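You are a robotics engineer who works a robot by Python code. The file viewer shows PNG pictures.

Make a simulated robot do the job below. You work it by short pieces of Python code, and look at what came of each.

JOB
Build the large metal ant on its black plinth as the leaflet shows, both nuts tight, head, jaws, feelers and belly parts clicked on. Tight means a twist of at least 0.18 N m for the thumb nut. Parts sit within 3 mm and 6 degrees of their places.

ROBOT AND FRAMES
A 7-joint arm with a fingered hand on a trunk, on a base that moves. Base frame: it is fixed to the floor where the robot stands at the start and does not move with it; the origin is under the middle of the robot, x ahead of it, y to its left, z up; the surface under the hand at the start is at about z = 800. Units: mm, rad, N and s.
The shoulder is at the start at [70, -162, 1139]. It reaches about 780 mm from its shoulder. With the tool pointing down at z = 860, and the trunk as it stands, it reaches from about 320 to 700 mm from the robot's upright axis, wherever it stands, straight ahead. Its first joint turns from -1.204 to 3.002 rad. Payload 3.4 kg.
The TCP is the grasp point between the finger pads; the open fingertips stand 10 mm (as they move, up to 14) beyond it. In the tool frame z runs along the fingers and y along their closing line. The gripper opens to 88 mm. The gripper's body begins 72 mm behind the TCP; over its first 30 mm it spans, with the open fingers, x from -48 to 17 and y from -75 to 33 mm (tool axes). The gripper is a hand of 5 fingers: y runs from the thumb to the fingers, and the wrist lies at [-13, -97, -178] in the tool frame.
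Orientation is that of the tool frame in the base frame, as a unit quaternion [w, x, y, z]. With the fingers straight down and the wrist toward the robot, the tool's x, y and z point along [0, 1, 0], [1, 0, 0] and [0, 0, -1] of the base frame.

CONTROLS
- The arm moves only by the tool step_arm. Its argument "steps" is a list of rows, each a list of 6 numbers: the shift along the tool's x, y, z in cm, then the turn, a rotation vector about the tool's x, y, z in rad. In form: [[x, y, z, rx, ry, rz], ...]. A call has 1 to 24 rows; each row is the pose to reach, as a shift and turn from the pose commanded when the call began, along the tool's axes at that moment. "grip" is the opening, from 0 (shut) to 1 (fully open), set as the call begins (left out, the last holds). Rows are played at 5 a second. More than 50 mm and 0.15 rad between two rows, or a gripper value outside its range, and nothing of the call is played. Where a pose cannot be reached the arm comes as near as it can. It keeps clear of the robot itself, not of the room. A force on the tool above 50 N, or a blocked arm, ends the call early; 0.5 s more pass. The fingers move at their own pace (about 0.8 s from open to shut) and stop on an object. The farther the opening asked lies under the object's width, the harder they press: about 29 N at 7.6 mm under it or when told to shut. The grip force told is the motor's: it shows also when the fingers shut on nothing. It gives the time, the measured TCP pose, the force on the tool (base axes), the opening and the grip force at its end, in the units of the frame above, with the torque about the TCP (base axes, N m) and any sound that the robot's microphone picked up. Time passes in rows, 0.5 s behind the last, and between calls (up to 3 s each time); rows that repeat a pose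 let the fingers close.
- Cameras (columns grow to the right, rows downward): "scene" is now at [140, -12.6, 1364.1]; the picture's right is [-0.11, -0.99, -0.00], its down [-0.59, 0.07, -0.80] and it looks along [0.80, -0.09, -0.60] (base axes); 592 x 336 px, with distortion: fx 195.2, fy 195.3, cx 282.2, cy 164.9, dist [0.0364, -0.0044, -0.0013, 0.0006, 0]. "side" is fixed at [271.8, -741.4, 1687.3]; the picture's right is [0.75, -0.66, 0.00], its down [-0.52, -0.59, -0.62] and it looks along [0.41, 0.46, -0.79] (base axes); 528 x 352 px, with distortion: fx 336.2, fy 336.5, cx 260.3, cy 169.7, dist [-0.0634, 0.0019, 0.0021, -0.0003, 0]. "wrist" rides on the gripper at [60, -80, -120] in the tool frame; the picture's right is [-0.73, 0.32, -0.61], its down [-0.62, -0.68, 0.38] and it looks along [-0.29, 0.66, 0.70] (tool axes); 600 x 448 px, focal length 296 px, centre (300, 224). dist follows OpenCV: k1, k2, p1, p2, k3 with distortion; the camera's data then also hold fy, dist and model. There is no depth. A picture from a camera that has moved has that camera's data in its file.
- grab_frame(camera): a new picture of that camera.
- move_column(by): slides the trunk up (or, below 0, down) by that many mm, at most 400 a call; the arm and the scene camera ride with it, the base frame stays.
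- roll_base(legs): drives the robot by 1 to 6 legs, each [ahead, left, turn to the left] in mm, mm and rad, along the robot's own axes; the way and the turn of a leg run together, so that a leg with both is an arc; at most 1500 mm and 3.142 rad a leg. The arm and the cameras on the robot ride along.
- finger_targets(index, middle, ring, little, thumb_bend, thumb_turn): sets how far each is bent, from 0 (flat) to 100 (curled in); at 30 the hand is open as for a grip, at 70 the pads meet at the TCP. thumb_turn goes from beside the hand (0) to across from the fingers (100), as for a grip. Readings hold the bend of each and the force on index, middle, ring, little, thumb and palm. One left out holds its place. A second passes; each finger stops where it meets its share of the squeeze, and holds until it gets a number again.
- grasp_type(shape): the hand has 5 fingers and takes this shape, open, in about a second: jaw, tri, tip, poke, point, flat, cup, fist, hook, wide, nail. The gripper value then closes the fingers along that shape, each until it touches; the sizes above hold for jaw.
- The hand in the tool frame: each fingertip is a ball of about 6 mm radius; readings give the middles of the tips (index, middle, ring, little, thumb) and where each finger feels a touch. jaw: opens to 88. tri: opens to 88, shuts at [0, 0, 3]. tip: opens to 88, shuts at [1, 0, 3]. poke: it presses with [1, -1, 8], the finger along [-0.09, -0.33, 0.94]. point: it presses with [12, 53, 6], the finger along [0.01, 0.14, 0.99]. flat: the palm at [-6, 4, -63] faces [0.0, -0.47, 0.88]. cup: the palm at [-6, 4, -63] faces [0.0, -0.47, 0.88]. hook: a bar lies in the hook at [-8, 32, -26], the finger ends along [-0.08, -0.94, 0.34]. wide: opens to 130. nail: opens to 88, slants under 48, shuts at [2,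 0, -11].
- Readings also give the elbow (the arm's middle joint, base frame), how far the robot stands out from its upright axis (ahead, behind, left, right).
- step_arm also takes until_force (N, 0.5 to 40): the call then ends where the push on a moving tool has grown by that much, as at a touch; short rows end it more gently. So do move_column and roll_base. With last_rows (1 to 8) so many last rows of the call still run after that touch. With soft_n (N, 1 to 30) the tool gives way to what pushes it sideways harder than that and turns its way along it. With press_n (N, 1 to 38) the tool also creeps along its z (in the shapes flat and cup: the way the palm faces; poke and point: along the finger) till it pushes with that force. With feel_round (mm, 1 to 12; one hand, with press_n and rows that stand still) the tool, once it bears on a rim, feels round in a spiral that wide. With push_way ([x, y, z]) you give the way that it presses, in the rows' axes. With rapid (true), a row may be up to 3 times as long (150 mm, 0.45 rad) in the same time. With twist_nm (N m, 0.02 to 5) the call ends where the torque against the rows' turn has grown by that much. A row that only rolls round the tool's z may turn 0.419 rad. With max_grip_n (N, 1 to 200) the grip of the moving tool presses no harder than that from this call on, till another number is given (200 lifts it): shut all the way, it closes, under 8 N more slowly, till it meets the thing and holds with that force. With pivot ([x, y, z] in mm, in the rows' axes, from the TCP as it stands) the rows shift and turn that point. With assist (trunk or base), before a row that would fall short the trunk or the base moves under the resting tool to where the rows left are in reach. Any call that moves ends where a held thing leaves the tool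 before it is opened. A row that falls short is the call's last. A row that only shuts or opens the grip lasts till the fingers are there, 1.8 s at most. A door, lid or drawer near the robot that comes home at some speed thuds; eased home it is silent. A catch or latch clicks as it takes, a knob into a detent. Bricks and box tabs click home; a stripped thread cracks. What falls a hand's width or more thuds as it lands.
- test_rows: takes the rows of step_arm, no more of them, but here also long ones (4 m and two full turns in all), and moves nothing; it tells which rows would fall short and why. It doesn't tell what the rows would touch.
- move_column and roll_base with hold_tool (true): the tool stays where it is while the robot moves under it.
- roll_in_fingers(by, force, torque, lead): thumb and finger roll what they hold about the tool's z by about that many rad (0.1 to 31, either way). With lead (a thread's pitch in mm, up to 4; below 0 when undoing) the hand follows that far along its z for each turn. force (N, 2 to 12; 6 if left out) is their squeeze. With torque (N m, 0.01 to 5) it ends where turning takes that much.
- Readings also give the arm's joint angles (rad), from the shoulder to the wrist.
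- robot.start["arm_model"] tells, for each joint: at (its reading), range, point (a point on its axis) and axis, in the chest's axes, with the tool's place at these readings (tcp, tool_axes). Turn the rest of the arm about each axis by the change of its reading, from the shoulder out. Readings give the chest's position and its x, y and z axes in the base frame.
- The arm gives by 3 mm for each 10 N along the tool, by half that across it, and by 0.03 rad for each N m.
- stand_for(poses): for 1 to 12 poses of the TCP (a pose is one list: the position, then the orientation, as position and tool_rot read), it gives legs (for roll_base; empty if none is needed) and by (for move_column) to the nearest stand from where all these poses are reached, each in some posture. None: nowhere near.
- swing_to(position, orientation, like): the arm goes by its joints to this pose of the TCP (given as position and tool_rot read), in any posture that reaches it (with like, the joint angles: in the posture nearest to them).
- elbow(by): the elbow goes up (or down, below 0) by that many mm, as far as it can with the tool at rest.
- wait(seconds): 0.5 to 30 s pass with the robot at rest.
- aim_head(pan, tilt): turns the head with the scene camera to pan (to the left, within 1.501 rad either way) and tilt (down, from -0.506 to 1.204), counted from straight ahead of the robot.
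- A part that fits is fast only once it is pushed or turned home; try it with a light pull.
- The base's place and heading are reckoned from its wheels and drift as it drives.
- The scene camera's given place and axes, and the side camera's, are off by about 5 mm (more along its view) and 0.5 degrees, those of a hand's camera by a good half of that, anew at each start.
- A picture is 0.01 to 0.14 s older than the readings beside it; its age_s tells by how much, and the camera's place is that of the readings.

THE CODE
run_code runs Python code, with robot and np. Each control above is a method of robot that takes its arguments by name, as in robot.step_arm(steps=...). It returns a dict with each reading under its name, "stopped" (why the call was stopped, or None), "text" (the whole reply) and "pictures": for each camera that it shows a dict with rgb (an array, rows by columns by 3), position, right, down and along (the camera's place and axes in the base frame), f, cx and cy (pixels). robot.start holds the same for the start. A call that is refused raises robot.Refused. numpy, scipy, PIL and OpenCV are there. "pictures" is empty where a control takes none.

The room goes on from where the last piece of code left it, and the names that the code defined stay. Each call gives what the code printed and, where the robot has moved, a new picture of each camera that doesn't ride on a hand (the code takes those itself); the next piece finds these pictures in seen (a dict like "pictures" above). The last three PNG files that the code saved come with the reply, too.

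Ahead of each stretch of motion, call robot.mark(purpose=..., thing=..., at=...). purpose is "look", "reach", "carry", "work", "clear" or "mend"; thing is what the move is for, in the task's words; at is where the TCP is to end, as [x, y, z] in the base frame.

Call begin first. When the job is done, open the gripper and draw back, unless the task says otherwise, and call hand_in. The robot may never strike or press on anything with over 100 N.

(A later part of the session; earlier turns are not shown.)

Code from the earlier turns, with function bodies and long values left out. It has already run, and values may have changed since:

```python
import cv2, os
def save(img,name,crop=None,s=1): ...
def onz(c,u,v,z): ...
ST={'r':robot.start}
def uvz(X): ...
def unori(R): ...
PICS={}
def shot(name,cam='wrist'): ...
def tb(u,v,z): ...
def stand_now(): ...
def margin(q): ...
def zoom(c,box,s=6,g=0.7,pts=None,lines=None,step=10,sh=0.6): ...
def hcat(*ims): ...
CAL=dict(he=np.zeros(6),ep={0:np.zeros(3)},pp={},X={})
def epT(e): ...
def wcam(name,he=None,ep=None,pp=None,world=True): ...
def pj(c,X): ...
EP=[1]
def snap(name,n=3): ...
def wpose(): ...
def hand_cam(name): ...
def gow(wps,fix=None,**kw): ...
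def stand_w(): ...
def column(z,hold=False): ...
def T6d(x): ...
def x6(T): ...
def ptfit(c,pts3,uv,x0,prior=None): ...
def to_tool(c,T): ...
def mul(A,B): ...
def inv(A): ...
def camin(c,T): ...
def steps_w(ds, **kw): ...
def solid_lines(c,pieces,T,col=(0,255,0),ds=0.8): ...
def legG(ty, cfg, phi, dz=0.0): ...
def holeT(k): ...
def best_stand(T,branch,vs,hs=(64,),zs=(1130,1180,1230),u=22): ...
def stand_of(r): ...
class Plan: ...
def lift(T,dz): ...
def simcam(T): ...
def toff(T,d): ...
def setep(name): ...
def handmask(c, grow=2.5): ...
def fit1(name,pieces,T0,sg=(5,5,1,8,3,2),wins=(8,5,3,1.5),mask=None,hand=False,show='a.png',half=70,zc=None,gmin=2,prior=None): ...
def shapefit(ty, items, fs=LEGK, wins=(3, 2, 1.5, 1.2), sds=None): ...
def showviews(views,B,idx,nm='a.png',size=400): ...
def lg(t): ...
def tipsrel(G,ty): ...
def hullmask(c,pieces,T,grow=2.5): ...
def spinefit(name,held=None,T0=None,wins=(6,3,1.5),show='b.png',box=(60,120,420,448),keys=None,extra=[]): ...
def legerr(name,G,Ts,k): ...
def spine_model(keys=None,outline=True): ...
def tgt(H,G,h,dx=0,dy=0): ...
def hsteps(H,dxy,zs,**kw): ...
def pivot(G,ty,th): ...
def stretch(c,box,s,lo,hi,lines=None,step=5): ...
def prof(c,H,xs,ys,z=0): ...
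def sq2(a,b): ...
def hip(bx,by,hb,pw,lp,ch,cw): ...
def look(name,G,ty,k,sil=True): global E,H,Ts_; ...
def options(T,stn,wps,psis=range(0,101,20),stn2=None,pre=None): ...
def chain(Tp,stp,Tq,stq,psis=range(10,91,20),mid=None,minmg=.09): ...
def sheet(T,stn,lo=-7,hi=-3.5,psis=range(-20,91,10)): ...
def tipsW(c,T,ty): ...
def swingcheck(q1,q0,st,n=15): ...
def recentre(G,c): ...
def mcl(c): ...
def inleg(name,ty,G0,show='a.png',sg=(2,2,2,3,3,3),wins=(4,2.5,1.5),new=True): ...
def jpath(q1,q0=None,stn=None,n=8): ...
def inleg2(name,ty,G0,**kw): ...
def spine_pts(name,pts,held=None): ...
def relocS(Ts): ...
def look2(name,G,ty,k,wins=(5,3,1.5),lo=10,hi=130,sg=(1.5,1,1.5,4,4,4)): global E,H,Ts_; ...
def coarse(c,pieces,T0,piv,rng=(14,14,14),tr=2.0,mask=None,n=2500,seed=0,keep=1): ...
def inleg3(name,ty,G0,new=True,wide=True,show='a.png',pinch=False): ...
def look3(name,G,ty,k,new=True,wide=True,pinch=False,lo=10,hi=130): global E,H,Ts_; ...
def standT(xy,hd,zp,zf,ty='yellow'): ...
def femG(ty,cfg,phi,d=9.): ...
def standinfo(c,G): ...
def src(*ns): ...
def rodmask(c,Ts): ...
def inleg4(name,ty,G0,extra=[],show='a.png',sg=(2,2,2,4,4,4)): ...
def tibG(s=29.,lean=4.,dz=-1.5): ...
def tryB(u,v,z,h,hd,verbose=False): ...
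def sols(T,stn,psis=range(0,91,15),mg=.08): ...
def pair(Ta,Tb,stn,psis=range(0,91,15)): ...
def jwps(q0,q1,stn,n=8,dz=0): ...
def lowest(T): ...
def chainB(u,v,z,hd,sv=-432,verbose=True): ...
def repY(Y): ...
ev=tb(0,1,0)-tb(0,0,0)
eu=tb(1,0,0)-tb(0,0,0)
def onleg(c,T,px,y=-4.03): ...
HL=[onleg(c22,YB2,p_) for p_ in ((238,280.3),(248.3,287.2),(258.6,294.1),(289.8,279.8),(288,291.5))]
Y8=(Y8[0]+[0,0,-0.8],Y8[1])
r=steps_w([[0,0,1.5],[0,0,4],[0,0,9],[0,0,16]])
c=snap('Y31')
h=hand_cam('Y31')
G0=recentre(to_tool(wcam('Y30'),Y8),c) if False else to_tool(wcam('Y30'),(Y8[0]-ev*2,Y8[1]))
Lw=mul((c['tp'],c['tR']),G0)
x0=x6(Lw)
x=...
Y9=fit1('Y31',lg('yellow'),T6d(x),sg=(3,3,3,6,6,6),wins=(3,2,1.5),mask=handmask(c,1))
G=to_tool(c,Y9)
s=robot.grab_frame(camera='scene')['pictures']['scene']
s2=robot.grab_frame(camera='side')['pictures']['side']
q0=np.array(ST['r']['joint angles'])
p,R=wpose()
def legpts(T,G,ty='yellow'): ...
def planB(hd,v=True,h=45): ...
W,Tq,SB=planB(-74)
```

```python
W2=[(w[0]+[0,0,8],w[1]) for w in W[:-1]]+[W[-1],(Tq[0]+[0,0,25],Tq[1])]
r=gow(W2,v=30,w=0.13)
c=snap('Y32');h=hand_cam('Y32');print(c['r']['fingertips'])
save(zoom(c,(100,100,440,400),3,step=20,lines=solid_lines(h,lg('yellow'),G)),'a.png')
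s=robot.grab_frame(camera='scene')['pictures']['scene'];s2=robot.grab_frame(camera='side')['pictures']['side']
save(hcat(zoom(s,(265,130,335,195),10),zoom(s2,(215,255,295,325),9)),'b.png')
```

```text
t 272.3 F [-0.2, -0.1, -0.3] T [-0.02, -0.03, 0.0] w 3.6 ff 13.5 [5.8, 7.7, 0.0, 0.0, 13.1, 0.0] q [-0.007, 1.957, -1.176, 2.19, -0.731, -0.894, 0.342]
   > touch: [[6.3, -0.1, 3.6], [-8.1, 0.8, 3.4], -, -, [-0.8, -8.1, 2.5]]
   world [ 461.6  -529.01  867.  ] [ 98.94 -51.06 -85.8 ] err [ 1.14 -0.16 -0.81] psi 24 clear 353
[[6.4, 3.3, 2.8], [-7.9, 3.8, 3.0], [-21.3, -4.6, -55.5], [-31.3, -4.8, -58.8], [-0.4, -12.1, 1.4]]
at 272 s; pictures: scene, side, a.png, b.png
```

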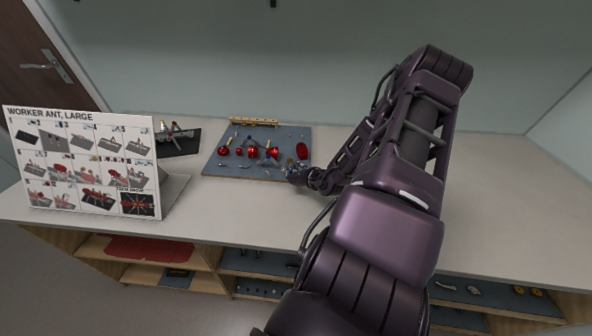

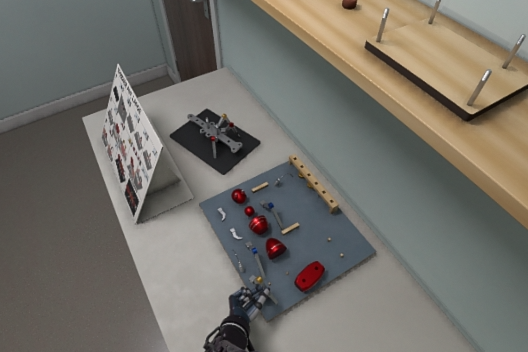

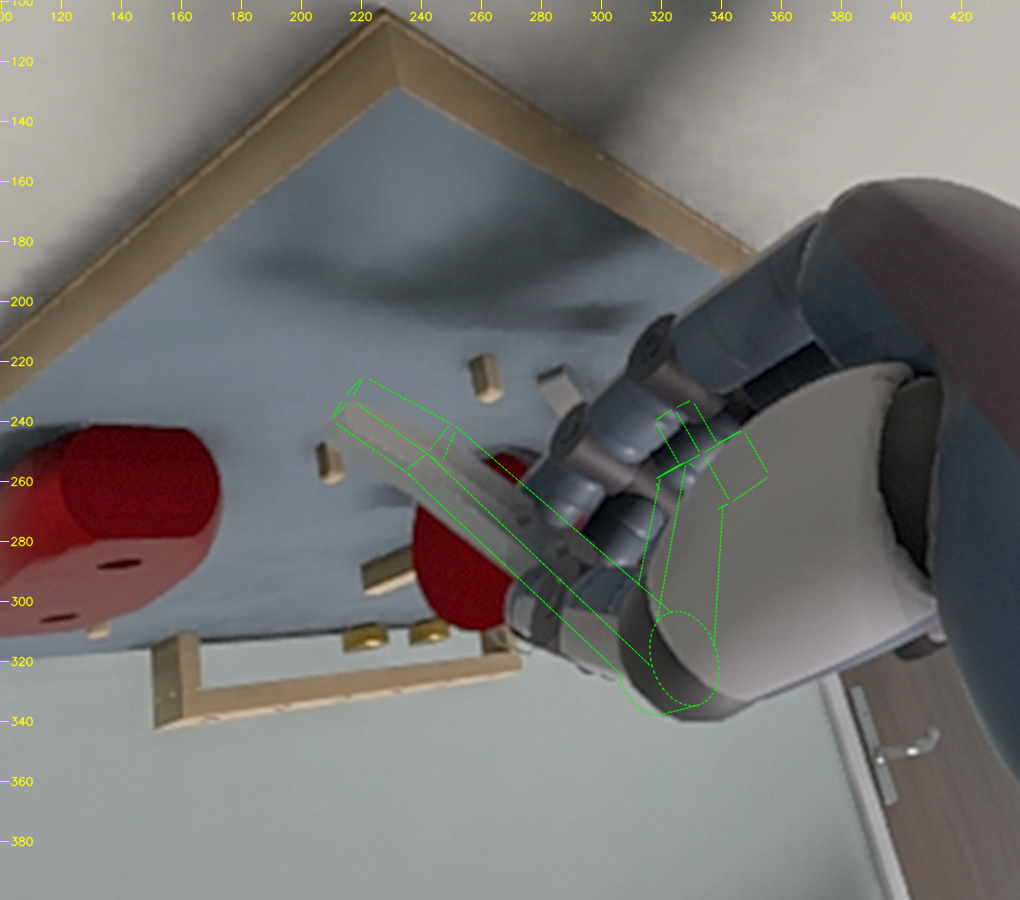

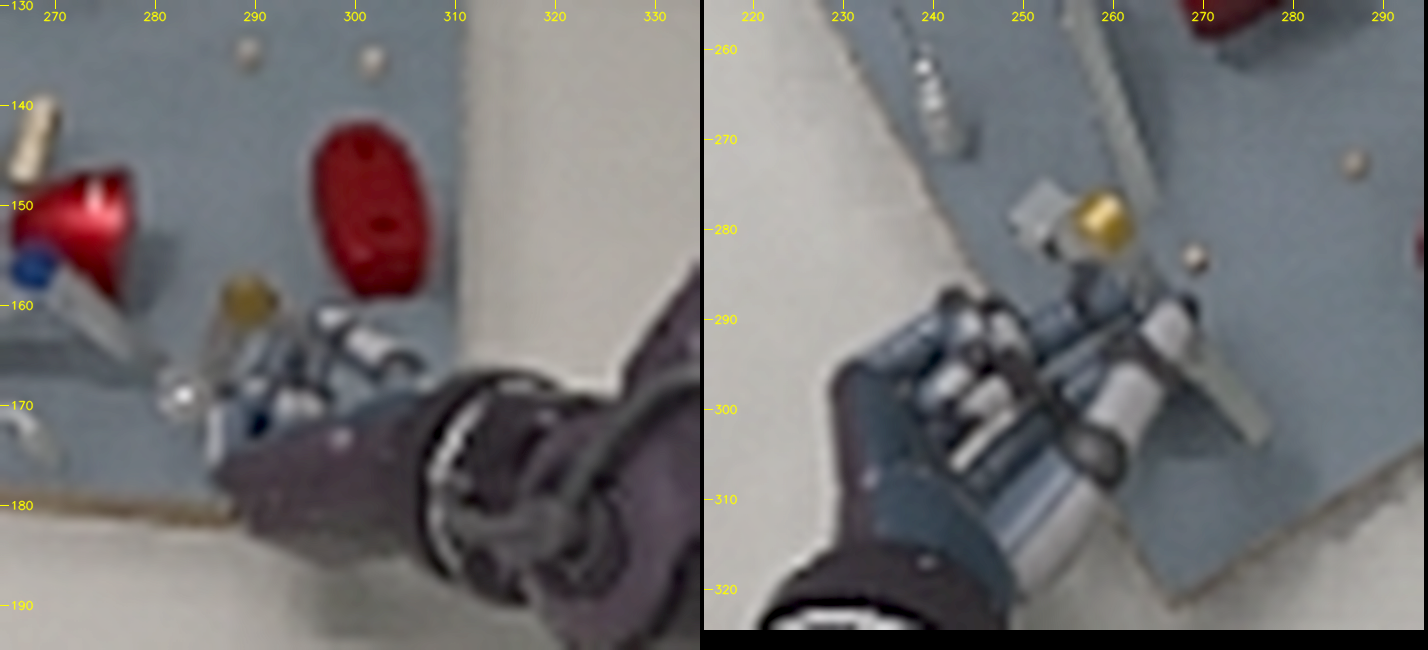

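```python
save(stretch(c,(195,205,335,345),7,50,170,step=10),'a.png')
def avg(cam,n=6):
    ps=[robot.grab_frame(camera=cam)['pictures'][cam] for _ in range(n)];o=dict(ps[0]);o['rgb']=np.mean([q['rgb'] for q in ps],0).round().astype(np.uint8);return o
s=avg('scene',4);s2=avg('side',4)
Lw=mul((c['tp'],c['tR']),G);Re,te=epT(CAL['ep'][EP[0]])
LP=np.array([(0,0,5.7),(36.4,0,29.6),(70,0,-36.4)]);X=LP@Lw[1].T+Lw[0]
print(pj(s2,X),pj(s,(X-te)@Re))
save(hcat(zoom(s,(272,150,308,180),16,step=5),zoom(s2,(243,268,283,308),14,step=5)),'b.png')
```

```text
Traceback (most recent call last):
  File "code234", line 7, in <module>
    print(pj(s2,X),pj(s,(X-te)@Re))
          ~~^^^^^^
KeyError: 'M'
at 272 s; pictures: a.png
```

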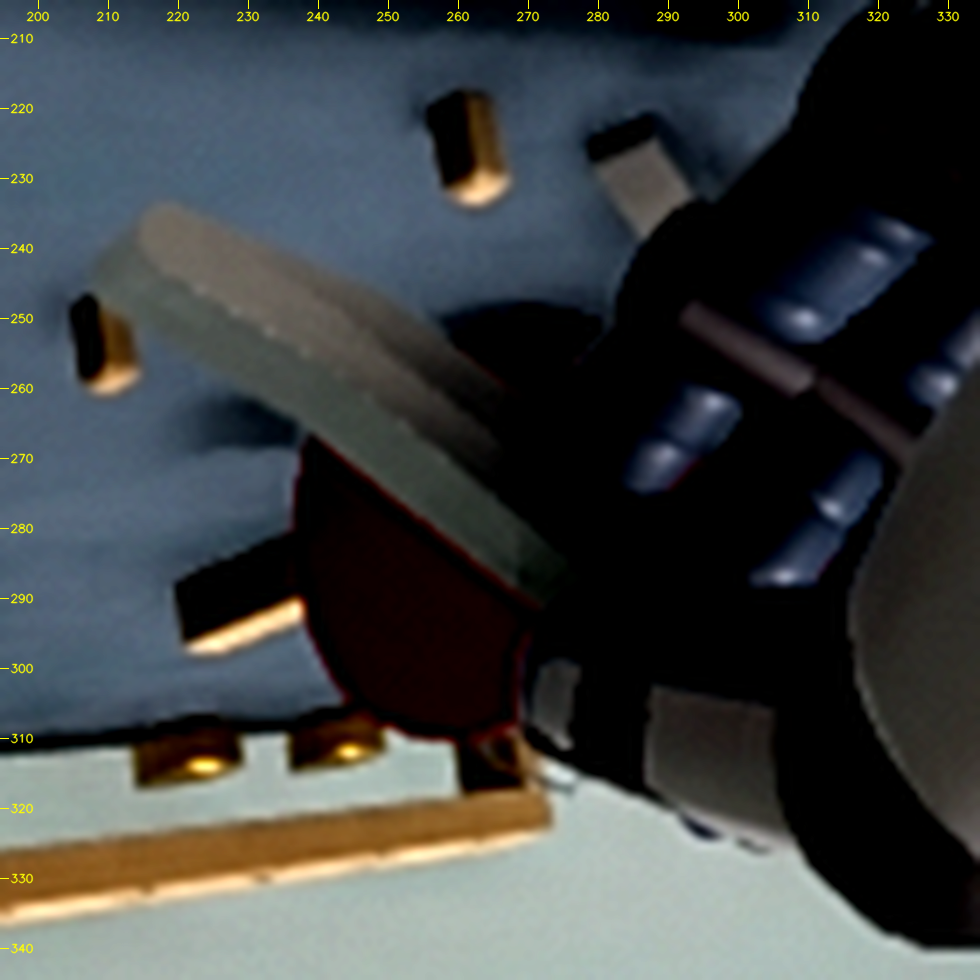

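```python
def pjx(s,X):
    M=np.c_[s['right'],s['down'],s['along']];Xc=(np.atleast_2d(X)-s['position'])@M
    Km=np.array([[s['f'],0,s['cx']],[0,s.get('fy',s['f']),s['cy']],[0,0,1.]])
    return cv2.projectPoints(Xc.astype(float),np.zeros(3),np.zeros(3),Km,np.array(s['dist'],float))[0][:,0]
x0=x6(Lw)
x=ptfit(c,[(70,-4,-36.4),(70,4,-36.4),HL[0],(60.1+3.4,-4,-23+1.5),(60.1-3.4,-4,-23-1.5)],np.array([(215.5,235),(208.5,243),(274,273),(240,256),(248,247)]),x0,lambda x:np.r_[(T6d(x)[0]+T6d(x)[1]@[48.3,0,3.2]-(c['tp']+c['tR']@[-0.6,-4.2,4.5]))/[1.5,1.5,1.5],(x[3:]-x0[3:])/10])
Lw2=fit1('Y32',lg('yellow'),T6d(x),sg=(2,2,2,6,6,6),wins=(3,2,1.5),mask=handmask(c,1),gmin=1.2);repY(Lw2)
for L_ in (Lw,Lw2):
    X=LP@L_[1].T+L_[0];print(x6(L_),pjx(s2,X).round(1).tolist(),pjx(s,(X-te)@Re).round(1).tolist())
save(hcat(zoom(s,(272,150,308,180),16,step=5),zoom(s2,(243,268,283,308),14,step=5)),'b.png')
```

```text
ptfit [ 463.94 -486.78  851.37  -86.02  -20.91    7.75] rms 0.5287070832386767
solidfit n [125] median 0.18 
  x [ 462.4  -487.23  849.46  -85.2   -23.43    5.81] 
  sd [1.48 0.7  1.14 1.16 1.1  1.49]
hip [ 544.8 -392.9  849.5] knee [ 547.7 -414.6  891. ] foot [ 569.4 -467.7  844.1] grip [ 556.  -434.5  871.6]
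[ 462.61 -486.49  850.39  -84.47  -20.34    0.29] [[250.1, 273.0], [257.3, 274.7], [273.4, 296.6]] [[283.2, 167.7], [290.7, 159.3], [305.2, 168.1]]
[ 462.4  -487.23  849.46  -85.2   -23.43    5.81] [[250.0, 273.5], [255.9, 275.3], [274.4, 295.8]] [[283.3, 168.0], [290.5, 160.0], [305.4, 166.9]]
at 272 s; pictures: a.png, b.png
```

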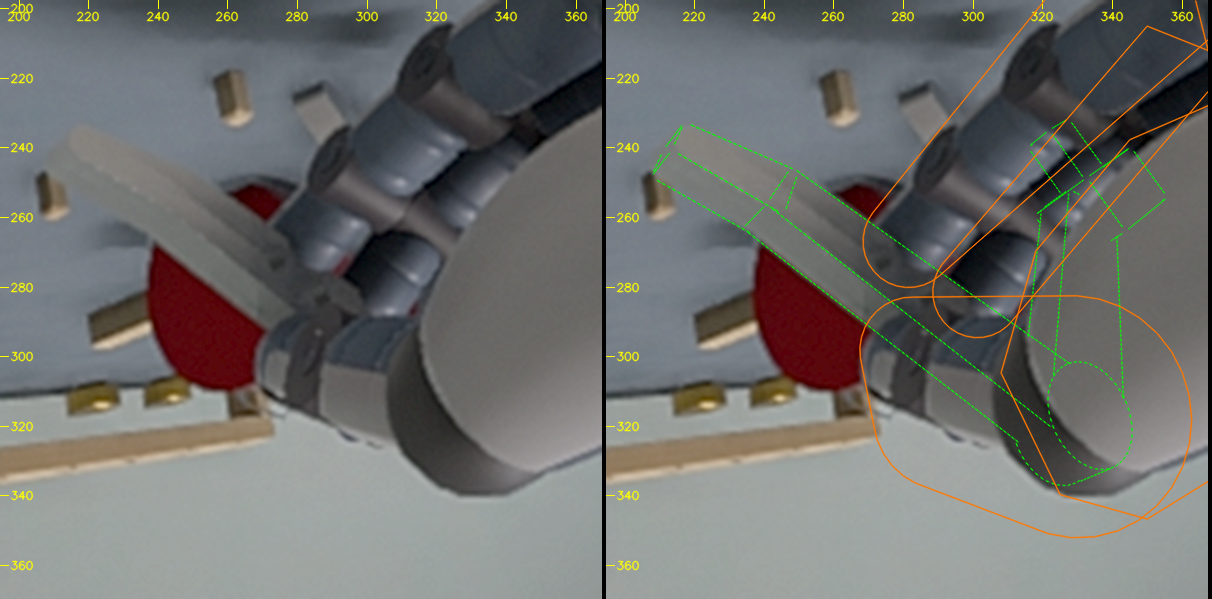

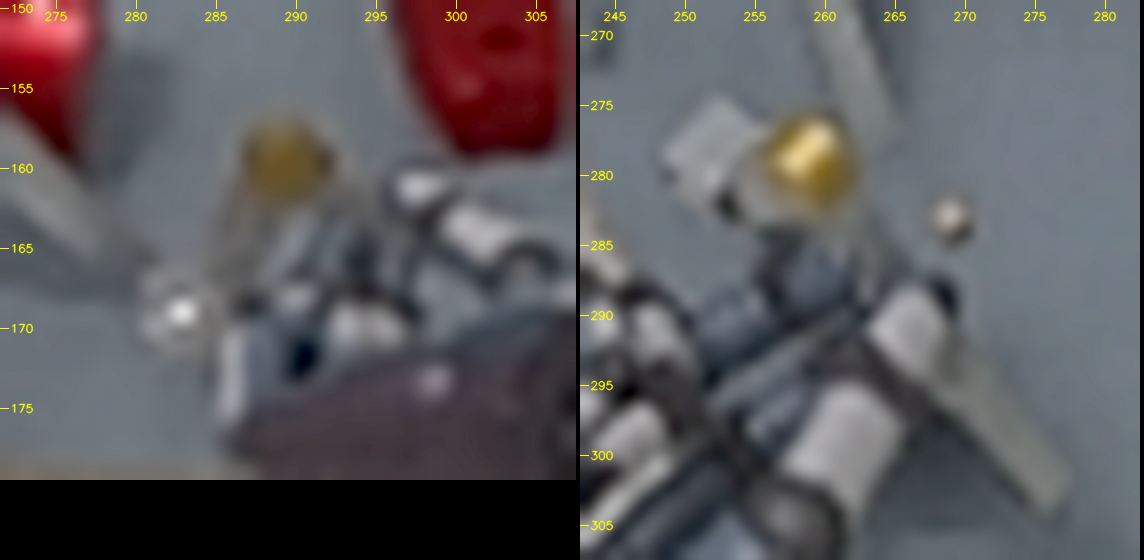

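```python
o2=np.array([(252.5,279.0),(259,279.3),(276.5,302.8)]);o1=np.array([(283,168.8),(289.3,159.6)])
def pr3(x):
    L_=T6d(x);X=LP@L_[1].T+L_[0];a=pjx(s2,X)-o2;b=pjx(s,(X[:2]-te)@Re)-o1
    return np.r_[(a-a.mean(0)).ravel()/.5,(b-b.mean(0)).ravel()/.5]*0.5
print(pr3(x6(Lw)).round(1),pr3(x6(Lw2)).round(1))
Lw3=fit1('Y32',lg('yellow'),Lw2,sg=(4,4,4,12,12,12),wins=(3,2,1.5),mask=handmask(c,1),gmin=1.2,prior=pr3);repY(Lw3);print(pr3(x6(Lw3)).round(1))
G=to_tool(c,Lw3);print(x6(G),G[0]+G[1]@[48.3,0,3.2])
for px in ((232,128),(227,103),(340,190),(100,233)): print(px,uvz(onz(c,*px,814.5)).round(1))
print('wood peg',uvz(onz(c,261,219,814.5)))
```

```text
[-0.  -0.4  0.7  1.  -0.7 -0.6 -0.6 -0.4  0.6  0.4] [ 0.1 -0.  -0.5  1.5  0.5 -1.5 -0.4 -0.6  0.4  0.6]
solidfit n [126] median 0.23 
  x [ 463.13 -488.56  847.14  -86.38  -26.24    2.32] 
  sd [1.93 0.8  1.4  1.27 1.18 1.51]
hip [ 545.8 -394.1  847.1] knee [ 549.5 -413.4  889.8] foot [ 566.7 -470.1  845.5] grip [ 556.  -434.7  871.4]
[ 0.5  0.  -0.4  0.6 -0.1 -0.6 -0.1 -0.4  0.1  0.4]
[-18.93  40.41   6.43 -65.02   3.01  93.78] [-1.46 -4.65  3.68]
(232, 128) [ 527.3 -487.3  814.5]
(227, 103) [ 518.8 -497.4  814.5]
(340, 190) [ 526.7 -393.4  814.5]
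(100, 233) [ 639.4 -487.3  814.5]
wood peg [ 582.36 -410.18  814.5 ]
at 272 s; pictures: a.png
```

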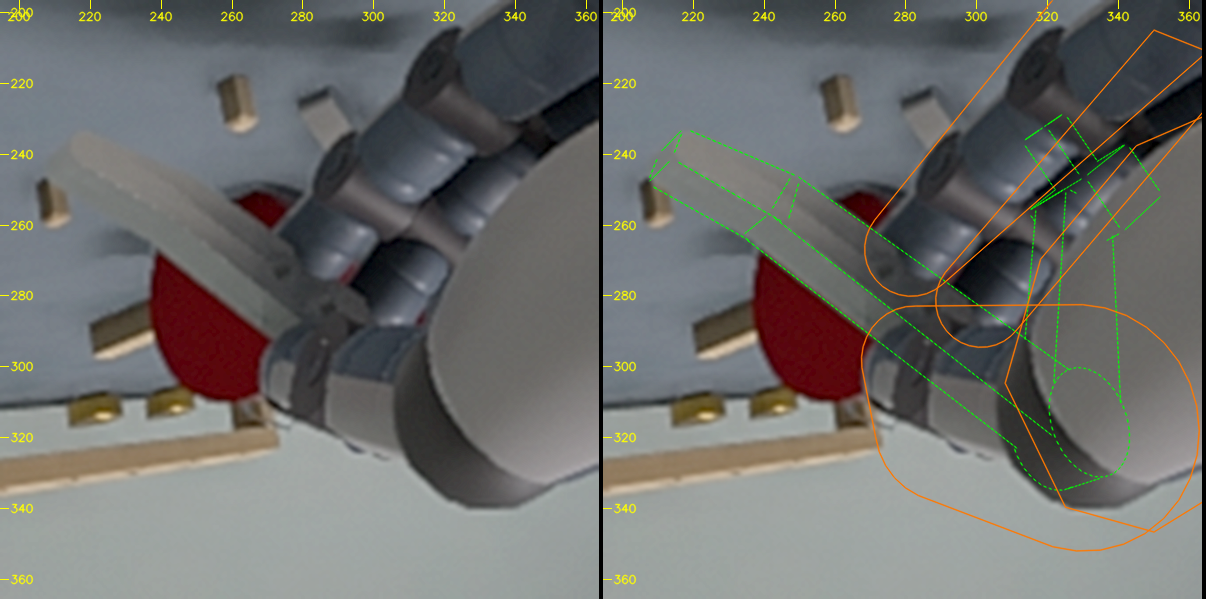

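```python
SB,t=standT(tb(546,-396,0)[:2],-75-10.7,814.5,814.5);Tq=mul(SB,inv(G));print(uvz(Tq[0]),lowest(Tq))
P=Plan(np.array(ST['r']['joint angles']),stand_now()).go([Tq])
r=gow([(Tq[0]+[0,0,5],Tq[1])],v=10,w=0.05)
r=steps_w([[0,0,-2],[0,0,-4],[0,0,-5.5],[0,0,-7],[0,0,-8.5]],until_force=3.5)
c=snap('Y33');h=hand_cam('Y33');print(c['r']['fingertips'],c['r'].get('touch'))
save(zoom(c,(150,130,400,370),4,step=20,lines=solid_lines(h,lg('yellow'),G)),'a.png')
```

```text
[ 551.92 -433.84  841.94] 812
go       ok clr 354 mg 0.33 |q6| 0.87 [ 0.02  1.87 -1.22  2.09 -0.86 -0.87  0.51] psi 24 clr 358 [ 552. -434.  842.] [100. -45. -84.]
t 273.5 F [0.9, 0.1, 0.6] T [0.02, 0.0, -0.01] w 3.6 ff 13.0 [5.8, 7.5, 0.1, 0.0, 12.9, 0.1] q [0.021, 1.895, -1.223, 2.128, -0.836, -0.876, 0.487]
   > touch: [[6.2, -0.5, 3.4], [-8.2, 1.3, 2.8], -, -, [-1.4, -8.5, 2.0]]
   world [ 460.81 -529.42  847.8 ] [100.53 -45.17 -83.18] err [-0.98 -0.63  0.86] psi 24 clear 355
t 275.1 F [-0.5, -0.5, -0.1] T [0.01, -0.01, 0.01] w 3.6 ff 14.3 [5.4, 7.5, 0.0, 0.0, 12.9, 0.0] q [0.021, 1.881, -1.223, 2.114, -0.84, -0.874, 0.483]
   > touch: [[6.5, -0.1, 3.3], [-8.0, 0.0, 2.8], -, -, [-1.2, -9.0, 2.1]]
   > stopped in row 5: the force on the tool changed by as much as was asked; the commanded pose now lies on the row's line, as far along as the tool got
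   moved [ 0.5   0.31 -4.7 ] world [ 461.3  -529.11  843.1 ] [100.53 -45.17 -83.18] clear 356
Traceback (most recent call last):
  File "code237", line 5, in <module>
    c=snap('Y33');h=hand_cam('Y33');print(c['r']['fingertips'],c['r'].get('touch'))
  File "code22", line 6, in snap
    avg(name,'wrist',n);EPO[name]=EP[0];CAL['ep'].setdefault(EP[0],CAL['ep'][max(CAL['ep'])].copy());return wcam(name)
    ~~~^^^^^^^^^^^^^^^^
TypeError: avg() takes from 1 to 2 positional arguments but 3 were given
at 275 s; pictures: scene, side
```

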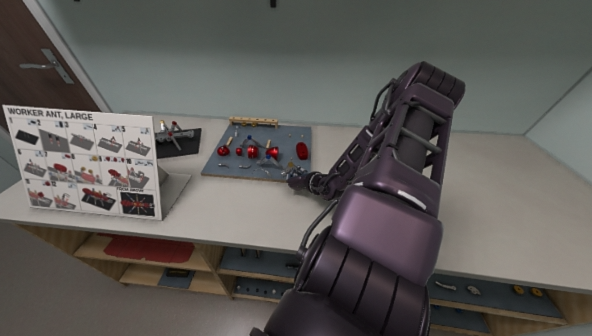

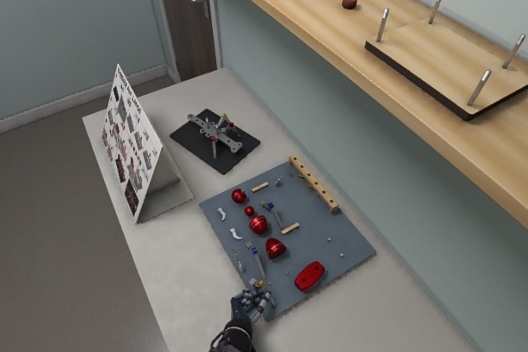

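```python
import subprocess,dis
print(subprocess.run('grep -l "def avg" *.py; ls | head -80',shell=True,capture_output=True,text=True).stdout)
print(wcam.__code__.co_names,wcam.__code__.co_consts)
src('shot')
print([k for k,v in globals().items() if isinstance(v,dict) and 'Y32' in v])
```

```text
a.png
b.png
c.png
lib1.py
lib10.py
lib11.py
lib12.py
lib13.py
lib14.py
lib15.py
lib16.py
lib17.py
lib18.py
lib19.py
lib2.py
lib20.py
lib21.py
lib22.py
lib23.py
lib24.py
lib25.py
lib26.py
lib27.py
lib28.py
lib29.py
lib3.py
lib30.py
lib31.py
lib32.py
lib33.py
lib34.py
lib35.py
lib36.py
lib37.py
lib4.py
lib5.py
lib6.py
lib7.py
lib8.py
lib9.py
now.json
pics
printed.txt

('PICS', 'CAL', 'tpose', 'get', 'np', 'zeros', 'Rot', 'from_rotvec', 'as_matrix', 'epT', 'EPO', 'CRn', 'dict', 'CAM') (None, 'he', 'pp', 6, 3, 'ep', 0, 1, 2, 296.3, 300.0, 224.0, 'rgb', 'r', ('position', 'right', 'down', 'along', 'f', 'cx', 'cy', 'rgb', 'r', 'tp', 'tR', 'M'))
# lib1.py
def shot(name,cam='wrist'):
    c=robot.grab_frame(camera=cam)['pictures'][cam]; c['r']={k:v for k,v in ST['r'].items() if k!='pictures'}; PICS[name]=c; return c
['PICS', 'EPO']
at 275 s; pictures: none, as the robot has not moved
```

```python
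favg=avg
def avg(name,cam='wrist',n=3):
    ims=[shot(name,cam)['rgb'].astype(np.float32) for _ in range(n)]
    PICS[name]['rgb']=np.mean(ims,0).round().astype(np.uint8);return PICS[name]
print(PICS['Y32']['rgb'].dtype,PICS['Y32'].keys())
c=snap('Y33');h=hand_cam('Y33');print(c['r']['fingertips'],c['r'].get('touch'))
save(zoom(c,(150,130,400,370),4,step=20,lines=solid_lines(h,lg('yellow'),G)),'a.png')
s=favg('scene',4);s2=favg('side',4)
save(hcat(zoom(s,(272,153,308,183),16,step=5),zoom(s2,(243,268,283,308),14,step=5)),'b.png')
repY(mul((c['tp'],c['tR']),G))
```

```text
uint8 dict_keys(['position', 'right', 'down', 'along', 'f', 'cx', 'cy', 'age_s', 'rgb', 'r'])
[[5.5, 3.2, 3.4], [-7.9, 3.8, 3.0], [-21.3, -4.6, -55.5], [-31.3, -4.8, -58.8], [-1.7, -12.8, 2.3]] [[6.5, -0.1, 3.3], [-8.0, 0.0, 2.8], None, None, [-1.2, -9.0, 2.1]]
hip [ 544.6 -392.7  827.2] knee [ 550.9 -415.5  867.7] foot [ 564.7 -468.4  817.7] grip [ 556.  -435.3  847.1]
at 275 s; pictures: a.png, b.png
```

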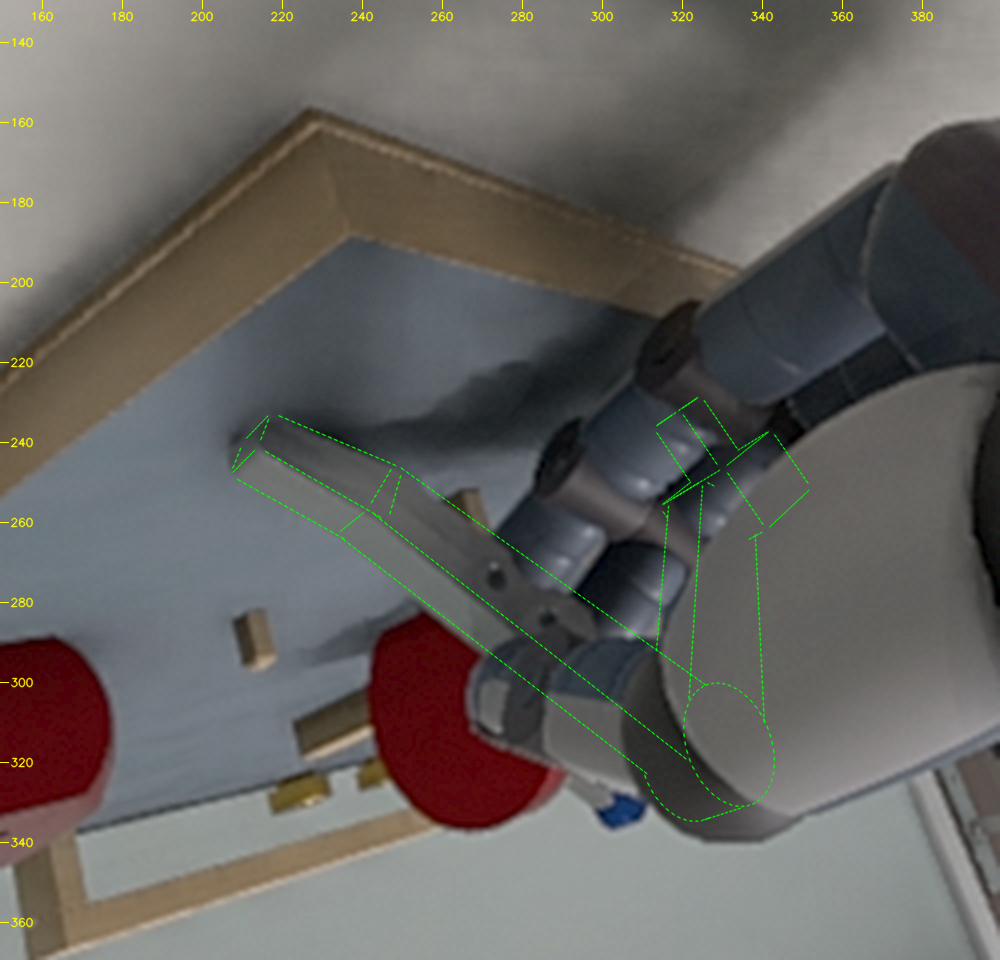

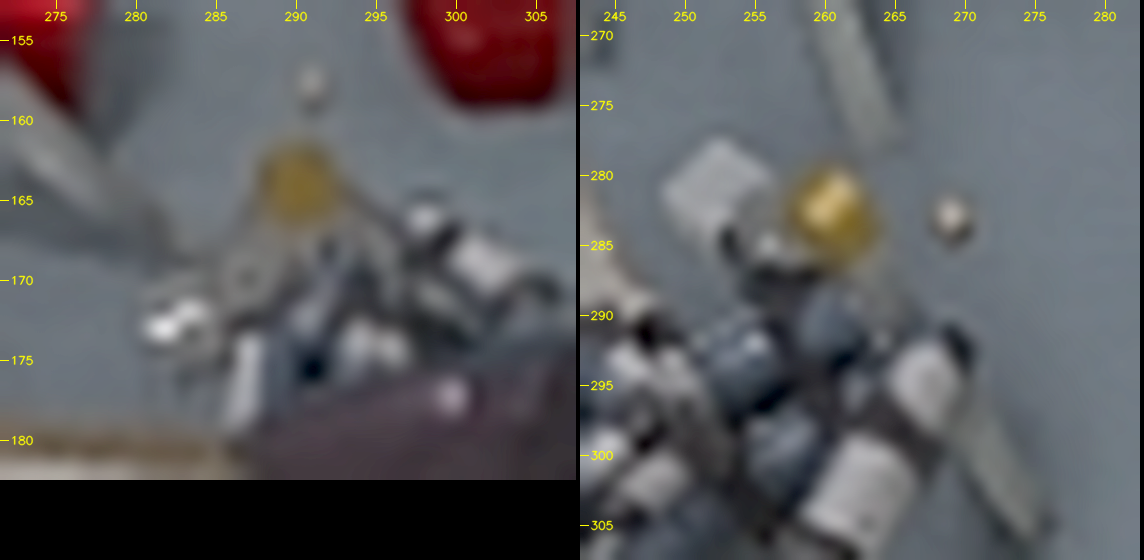

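```python
p,R=wpose();robot.mark(purpose='clear',thing='second yellow-knee leg',at=[float(a) for a in p-R[:,2]*35])
r=steps_w([[0,0,-0.8]])
sy=-R[:,1]*3.5
r=steps_w([np.zeros(3),sy*.6,sy,sy-R[:,2]*6,sy-R[:,2]*16,sy-R[:,2]*30+[0,0,3]],grip=0.21)
c=snap('Y34');Ls=fit1('Y34',lg('yellow'),mul((wcam('Y33')['tp'],wcam('Y33')['tR']),G),sg=(3,3,2,4,2,3),wins=(4,3,2,1.5),mask=handmask(c,1),gmin=1.2);repY(Ls)
s=favg('scene',4);s2=favg('side',4)
save(hcat(zoom(s,(272,153,308,183),16,step=5),zoom(s2,(243,268,283,308),14,step=5)),'b.png')
```

```text
t 275.4 F [0.4, -0.3, 2.3] T [0.0, -0.03, 0.0] w 3.6 ff 14.2 [4.8, 6.8, 0.0, 0.0, 14.0, 0.0] q [0.021, 1.878, -1.223, 2.114, -0.84, -0.878, 0.482]
   > touch: [[6.5, 0.2, 2.6], [-7.7, -0.4, 3.4], -, -, [-1.2, -9.7, 2.1]]
   moved [-0.2  0.2 -0.3] world [ 461.1  -528.92  842.8 ] [100.3  -45.37 -83.34] clear 355
t 277.8 F [-0.4, -0.5, -0.5] T [0.01, 0.01, 0.02] w 21.3 ff 0.1 [0.1, 0.0, 0.1, 0.0, 0.0, 0.0] q [0.01, 1.92, -1.29, 2.224, -0.864, -0.977, 0.475]
   moved [-28.3   -6.65   7.2 ] world [ 432.8  -535.57  850.  ] [100.43 -45.25 -83.21] clear 359
solidfit n [205] median 0.24 
  x [ 461.14 -487.9   827.43  -85.78  -20.38    0.21] 
  sd [0.7  0.64 0.27 0.71 0.41 0.95]
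hip [ 543.7 -393.8  827.4] knee [ 549.7 -416.9  867.9] foot [ 564.  -469.4  817.7] grip [ 555.1 -436.5  847.2]
at 278 s; pictures: scene, side, a.png, b.png
```

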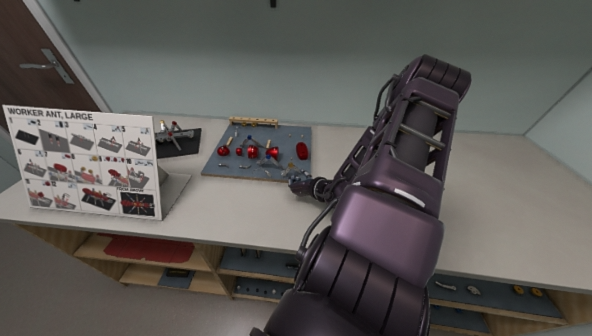

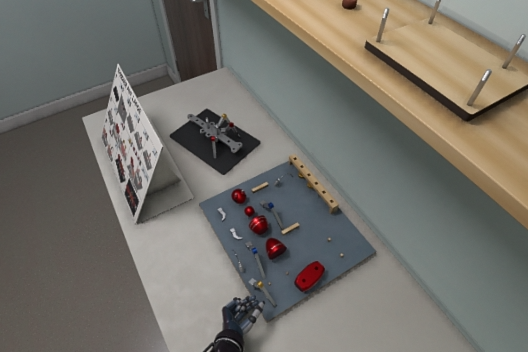

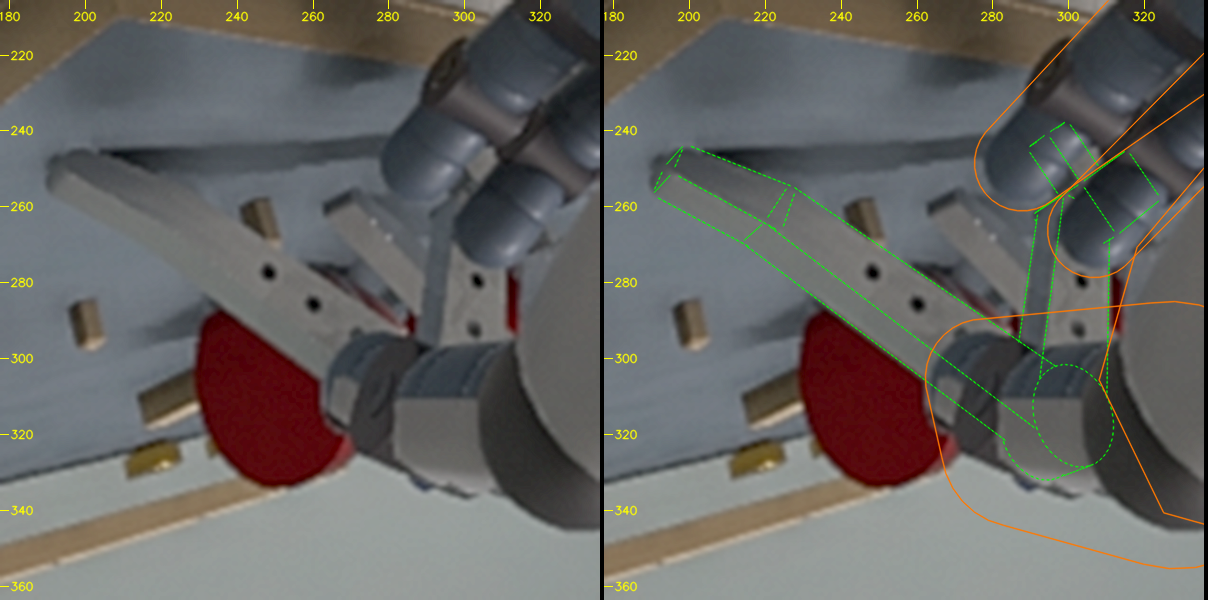

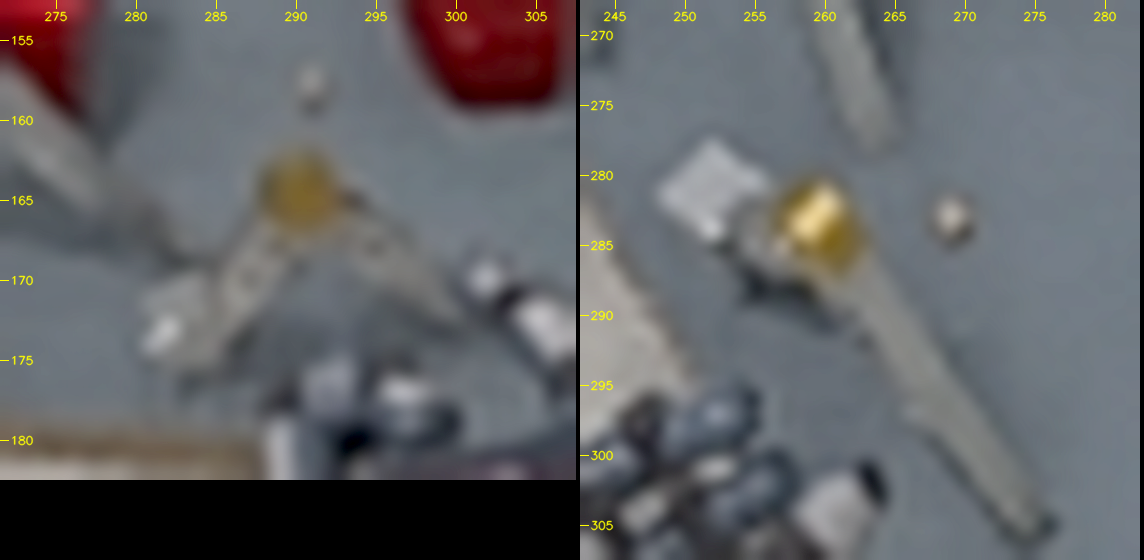

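```python
def kneeG(ty,cfg,phi,off=(-7,-7.2)):
    G=legG(ty,cfg,phi,0);return (G[0]+np.array([off[0],0,off[1]]),G[1])
Hm=holeT('mr')
for phi in (0,5,10,15):
    Gk=kneeG('yellow','R',phi);Tt=mul(Hm,Gk);Tg=mul(Ls,Gk);print('phi',phi,unori(Tt[1]).round(),unori(Tg[1]).round(),camin(simcam(mul(mul(Hm,(np.array([0,0,13.]),np.eye(3))),Gk)),Hm).round())
    print('  pick',[(ps,q.round(2).tolist()) for ps,q in sols(Tg,stand_now(),(0,20,40)) if q[2]<0.3 and q[1]>1.2])
    for a in best_stand(Tt,1,(120,180,240,300),zs=(1114,1150,1190))[:4]: print('  ',a)
```

```text
phi 0 [-82.  -0.   0.] [  4.   0. -20.] [-30. -81. 159.]
  pick [(20, [-0.58, 2.32, -0.42, 2.03, 0.83, -0.77, 2.02]), (20, [-0.58, 2.32, -0.42, 2.03, -2.31, 0.77, -1.12]), (40, [-0.4, 2.07, -0.35, 2.03, 0.85, -1.01, 1.75]), (40, [-0.4, 2.07, -0.35, 2.03, -2.29, 1.01, -1.39])]
   (0.47, 300, 64, 1190, '  0.. 50 0.60')
   (0.47, 240, 64, 1190, '  0.. 50 0.55')
   (0.47, 240, 64, 1150, '  0.. 50 0.49')
   (0.47, 180, 64, 1190, '  0.. 50 0.50')
phi 5 [-82.  -0.  -5.] [  4.   0. -25.] [-40. -81. 154.]
  pick [(20, [-0.63, 2.34, -0.36, 2.02, 0.89, -0.85, 1.95]), (20, [-0.63, 2.34, -0.36, 2.02, -2.25, 0.85, -1.19]), (40, [-0.5, 2.08, -0.25, 2.02, 0.88, -1.1, 1.71]), (40, [-0.5, 2.08, -0.25, 2.02, -2.26, 1.1, -1.43])]
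   (0.47, 300, 64, 1190, '  0.. 50 0.59')
   (0.47, 300, 64, 1150, '  0.. 50 0.53')
   (0.47, 240, 64, 1190, '  0.. 50 0.52')
   (0.45, 300, 64, 1114, '  0.. 40 0.44')
phi 10 [-82.  -0. -10.] [  4.   0. -30.] [-50. -81. 147.]
  pick [(20, [-0.69, 2.35, -0.3, 2.0, 0.95, -0.93, 1.9]), (20, [-0.69, 2.35, -0.3, 2.0, -2.19, 0.93, -1.24]), (40, [-0.59, 2.09, -0.16, 2.0, 0.9, -1.19, 1.68]), (40, [-0.59, 2.09, -0.16, 2.0, -2.24, 1.19, -1.46])]
   (0.47, 300, 64, 1190, '  0.. 50 0.61')
   (0.47, 300, 64, 1150, '  0.. 50 0.51')
   (0.45, 300, 64, 1114, '  0.. 40 0.45')
   (0.45, 240, 64, 1190, '  0.. 40 0.51')
phi 15 [-82.  -0. -15.] [  4.   0. -35.] [-60. -81. 140.]
  pick [(20, [-0.76, 2.37, -0.24, 1.98, 1.0, -1.01, 1.85]), (20, [-0.76, 2.37, -0.24, 1.98, -2.15, 1.01, -1.3]), (40, [-0.69, 2.1, -0.07, 1.98, 0.92, -1.27, 1.65]), (40, [-0.69, 2.1, -0.07, 1.98, -2.22, 1.27, -1.49])]
   (0.45, 300, 64, 1190, '  0.. 40 0.55')
   (0.45, 300, 64, 1150, '  0.. 40 0.53')
   (0.45, 300, 64, 1114, '  0.. 40 0.44')
   (0.45, 240, 64, 1190, '  0.. 40 0.44')
at 278 s; pictures: none, as the robot has not moved
```

```python
Gk=kneeG('yellow','R',4);Tg=mul(Ls,Gk);Tpre=(Tg[0]-Tg[1][:,2]*32,Tg[1]);p,R=wpose();q0=np.array(ST['r']['joint angles'])
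W0=[(p+[0,0,50]-eu*8,R)];P=Plan(q0,stand_now()).go(W0)
qb=[q for ps,q in sols(Tpre,P.stn,(25,)) if q[5]>0 and q[1]>1.2 and q[2]<.3][0];print(qb)
W=jwps(P.q,qb,P.stn,n=8)
XL=legpts(Ls,(np.zeros(3),np.eye(3)))
def handgap(T,X,op=20):
    hb=np.array([[7,op,3,7],[-7,op,3,7],[0,-op,3,7],[9,op+3,-14,8],[-8,op+3,-14,8],[10,op+4,-31,8],[-8,op+4,-31,8],[0,-op-6,-14,9],[0,-op-12,-32,12],[-25,-5,-48,10],[-35,10,-45,12],[-13,-10,-85,38],[60,-80,-120,22],[-13,-70,-142,48]],float)
    C=hb[:,:3]@T[1].T+T[0];return round(float((np.linalg.norm(C[:,None]-X[None],axis=2)-hb[:,3:]).min()))
for w in W: print('   ',uvz(w[0]).round(),w[1][:,2].round(2),w[1][:,1].round(2),lowest(w),handgap(w,XL))
P=Plan(q0,stand_now()).go(W0+W).go([Tg])
```

```text
go       ok clr 355 mg 0.18 |q6| 0.94 [ 0.04  2.09 -1.29  2.33 -0.85 -0.94  0.54] psi 18 clr 355 [ 517. -446.  900.] [100. -45. -83.]
[-0.52  2.34 -0.35  2.04 -2.15  0.89 -1.31]
    [ 497. -403.  896.] [ 0.89  0.45 -0.09] [-0.29  0.4  -0.87] 865 42
    [ 472. -375.  886.] [ 0.65  0.74 -0.17] [-0.29  0.03 -0.96] 861 60
    [ 450. -365.  873.] [ 0.33  0.89 -0.32] [-0.11 -0.3  -0.95] 859 72
    [ 439. -369.  858.] [ 0.02  0.85 -0.53] [ 0.19 -0.52 -0.83] 855 71
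    [ 443. -383.  848.] [-0.21  0.63 -0.75] [ 0.53 -0.57 -0.63] 855 56
    [ 466. -398.  847.] [-0.28  0.29 -0.91] [ 0.8  -0.45 -0.39] 863 35
    [ 502. -405.  861.] [-0.19 -0.08 -0.98] [ 0.96 -0.21 -0.17] 879 8
    [ 545. -399.  891.] [ 0.03 -0.41 -0.91] [1.   0.07 0.  ] 907 16
go       ok clr 241 mg 0.06 |q6| 0.03 [-0.59  2.47 -0.41  2.04 -2.16  0.76 -1.19] psi 15 clr 241 [ 545. -399.  891.] [  4.   0. -24.]
go       ok clr 242 mg 0.11 |q6| 0.76 [-0.65  2.38 -0.39  2.02 -2.27  0.79 -1.12] psi 16 clr 255 [ 548. -412.  861.] [  4.   0. -24.]
at 278 s; pictures: none, as the robot has not moved
```

```python
P0=Plan(q0,stand_now()).stand(z=1180)
qb=[q for ps,q in sols(Tpre,P0.stn,(25,)) if q[5]>0 and q[1]>1.2 and q[2]<.3][0];print(qb)
W=jwps(P0.q,qb,P0.stn,n=8,dz=35)
for w in W: print('   ',uvz(w[0]).round(),w[1][:,2].round(2),w[1][:,1].round(2),lowest(w),handgap(w,XL))
P=P0.copy().go(W).go([Tg]);Pg=P.copy()
Tt=tgt(Hm,Gk_:=inv(Gk),14,0,0);print(uvz(Tt[0]),unori(Tt[1]))
for v in (180,240):
  for (du,dz) in ((0,70),):
    P=Pg.copy();rel_=Tt[0]+[0,0,dz]-tb(22,v,0)+tb(stand_w()[0],stand_w()[1],0)
    print(v,uvz(rel_));P.go([(Tg[0]+[0,0,45],Tg[1]),(rel_,Tt[1])]);P.stand(v,u=22).go([Tt])
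```

```text
stand    ok clr 353 mg 0.29 |q6| 0.98 [ 0.01  1.92 -1.29  2.22 -0.86 -0.98  0.47] psi 19 clr 353 [ 520. -445.  920.] [101. -45. -83.]
[-0.79  2.24 -0.2   1.96 -2.31  0.94 -1.16]
    [ 498. -403.  930.] [ 0.88  0.46 -0.09] [-0.31  0.41 -0.86] 899 53
    [ 471. -377.  931.] [ 0.63  0.75 -0.18] [-0.32  0.05 -0.95] 907 81
    [ 446. -370.  923.] [ 0.31  0.89 -0.33] [-0.16 -0.3  -0.94] 910 92
    [ 433. -379.  909.] [-0.02  0.84 -0.54] [ 0.14 -0.54 -0.83] 906 88
    [ 439. -396.  894.] [-0.25  0.61 -0.75] [ 0.48 -0.6  -0.64] 900 70
    [ 464. -411.  883.] [-0.32  0.26 -0.91] [ 0.78 -0.48 -0.41] 897 44
    [ 502. -414.  881.] [-0.21 -0.11 -0.97] [ 0.96 -0.23 -0.18] 898 15
    [ 545. -399.  891.] [ 0.03 -0.41 -0.91] [1.   0.07 0.  ] 907 16
go       ok clr 241 mg 0.10 |q6| 0.01 [-0.88  2.47 -0.34  1.96 -2.34  0.74 -0.91] psi 7 clr 241 [ 545. -399.  891.] [  4.   0. -24.]
go       ok clr 242 mg 0.11 |q6| 0.74 [-0.97  2.39 -0.3   1.92 -2.42  0.77 -0.86] psi 8 clr 255 [ 548. -412.  861.] [  4.   0. -24.]
[636.83 112.06 886.92] [-81.72  -0.    -4.  ]
180 [ 561.08 -562.93  956.92]
go       ok clr 254 mg 0.11 |q6| 0.72 [-0.44  2.31 -0.76  1.74 -1.27  0.88 -0.82] psi 11 clr 376 [ 561. -563.  957.] [-82.  -0.  -4.]
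stand    ok clr  65 mg 0.26 |q6| 0.88 [-0.44  2.31 -0.76  1.74 -1.27  0.88 -0.82] psi 11 clr 93 [637. 112. 957.] [-82.  -0.  -4.]
go       ok clr  67 mg 0.26 |q6| 0.82 [-0.67  2.18 -0.62  1.67 -1.38  0.82 -0.68] psi 10 clr 67 [637. 112. 887.] [-82.  -0.  -4.]
240 [ 561.08 -622.93  956.92]
go       ok clr 254 mg 0.11 |q6| 0.71 [-0.34  2.28 -0.97  1.74 -1.31  0.77 -0.9 ] psi 7 clr 434 [ 561. -623.  957.] [-82.  -0.  -4.]
stand    ok clr  66 mg 0.28 |q6| 0.77 [-0.34  2.28 -0.97  1.74 -1.31  0.77 -0.9 ] psi 7 clr 93 [637. 112. 957.] [-82.  -0.  -4.]
go       ok clr  66 mg 0.29 |q6| 0.73 [-0.53  2.12 -0.84  1.67 -1.45  0.73 -0.73] psi 7 clr 66 [637. 112. 887.] [-82.  -0.  -4.]
at 278 s; pictures: none, as the robot has not moved
```

```python
robot.mark(purpose='reach',thing='second yellow-knee leg',at=[float(a) for a in Tg[0]])
r=column(1180)
W=jwps(np.array(r['joint angles']),qb,stand_now(),n=8,dz=35);W[-1]=Tpre
r=gow(W,v=32,w=0.135,grip=0.36)
c=snap('Y35');Ls2=fit1('Y35',lg('yellow'),Ls,sg=(3,3,2,3,1,1),wins=(5,3,2,1.5),mask=handmask(c,1),gmin=1.5);repY(Ls2);print(c['r']['fingertips'])
```

```text
t 279.2 F [-0.2, -0.1, -0.1] T [0.0, -0.03, 0.01] w 21.3 ff 0.0 [0.1, 0.0, 0.0, 0.0, 0.0, 0.1] q [0.009, 1.915, -1.288, 2.222, -0.862, -0.979, 0.469]
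   world [ 431.81 -535.89  917.7 ] [100.4  -45.29 -83.31] chest 1181.8
t 287.1 F [0.4, -0.4, -0.7] T [0.01, -0.02, -0.02] w 32.4 ff 0.1 [0.0, 0.1, 0.0, 0.0, 0.0, 0.0] q [-0.841, 2.426, -0.318, 1.981, -2.327, 0.778, -0.958]
   world [ 461.62 -492.5   891.8 ] [  4.32   0.02 -24.08] err [0.29 0.73 1.22] psi 11 clear 241
solidfit n [346] median 0.19 
  x [ 460.08 -487.86  825.76  -85.08  -20.71   -0.46] 
  sd [0.3  0.36 0.46 0.22 0.18 0.22]
hip [ 542.7 -394.   825.8] knee [ 549.2 -416.6  866.4] foot [ 563.5 -469.5  816.5] grip [ 554.5 -436.4  845.8]
[[8.9, 21.3, 3.1], [-8.5, 21.6, 2.8], [-20.7, -5.8, -46.0], [-30.1, -6.5, -52.5], [0.3, -21.6, 2.1]]
at 287 s; pictures: scene, side, a.png
```

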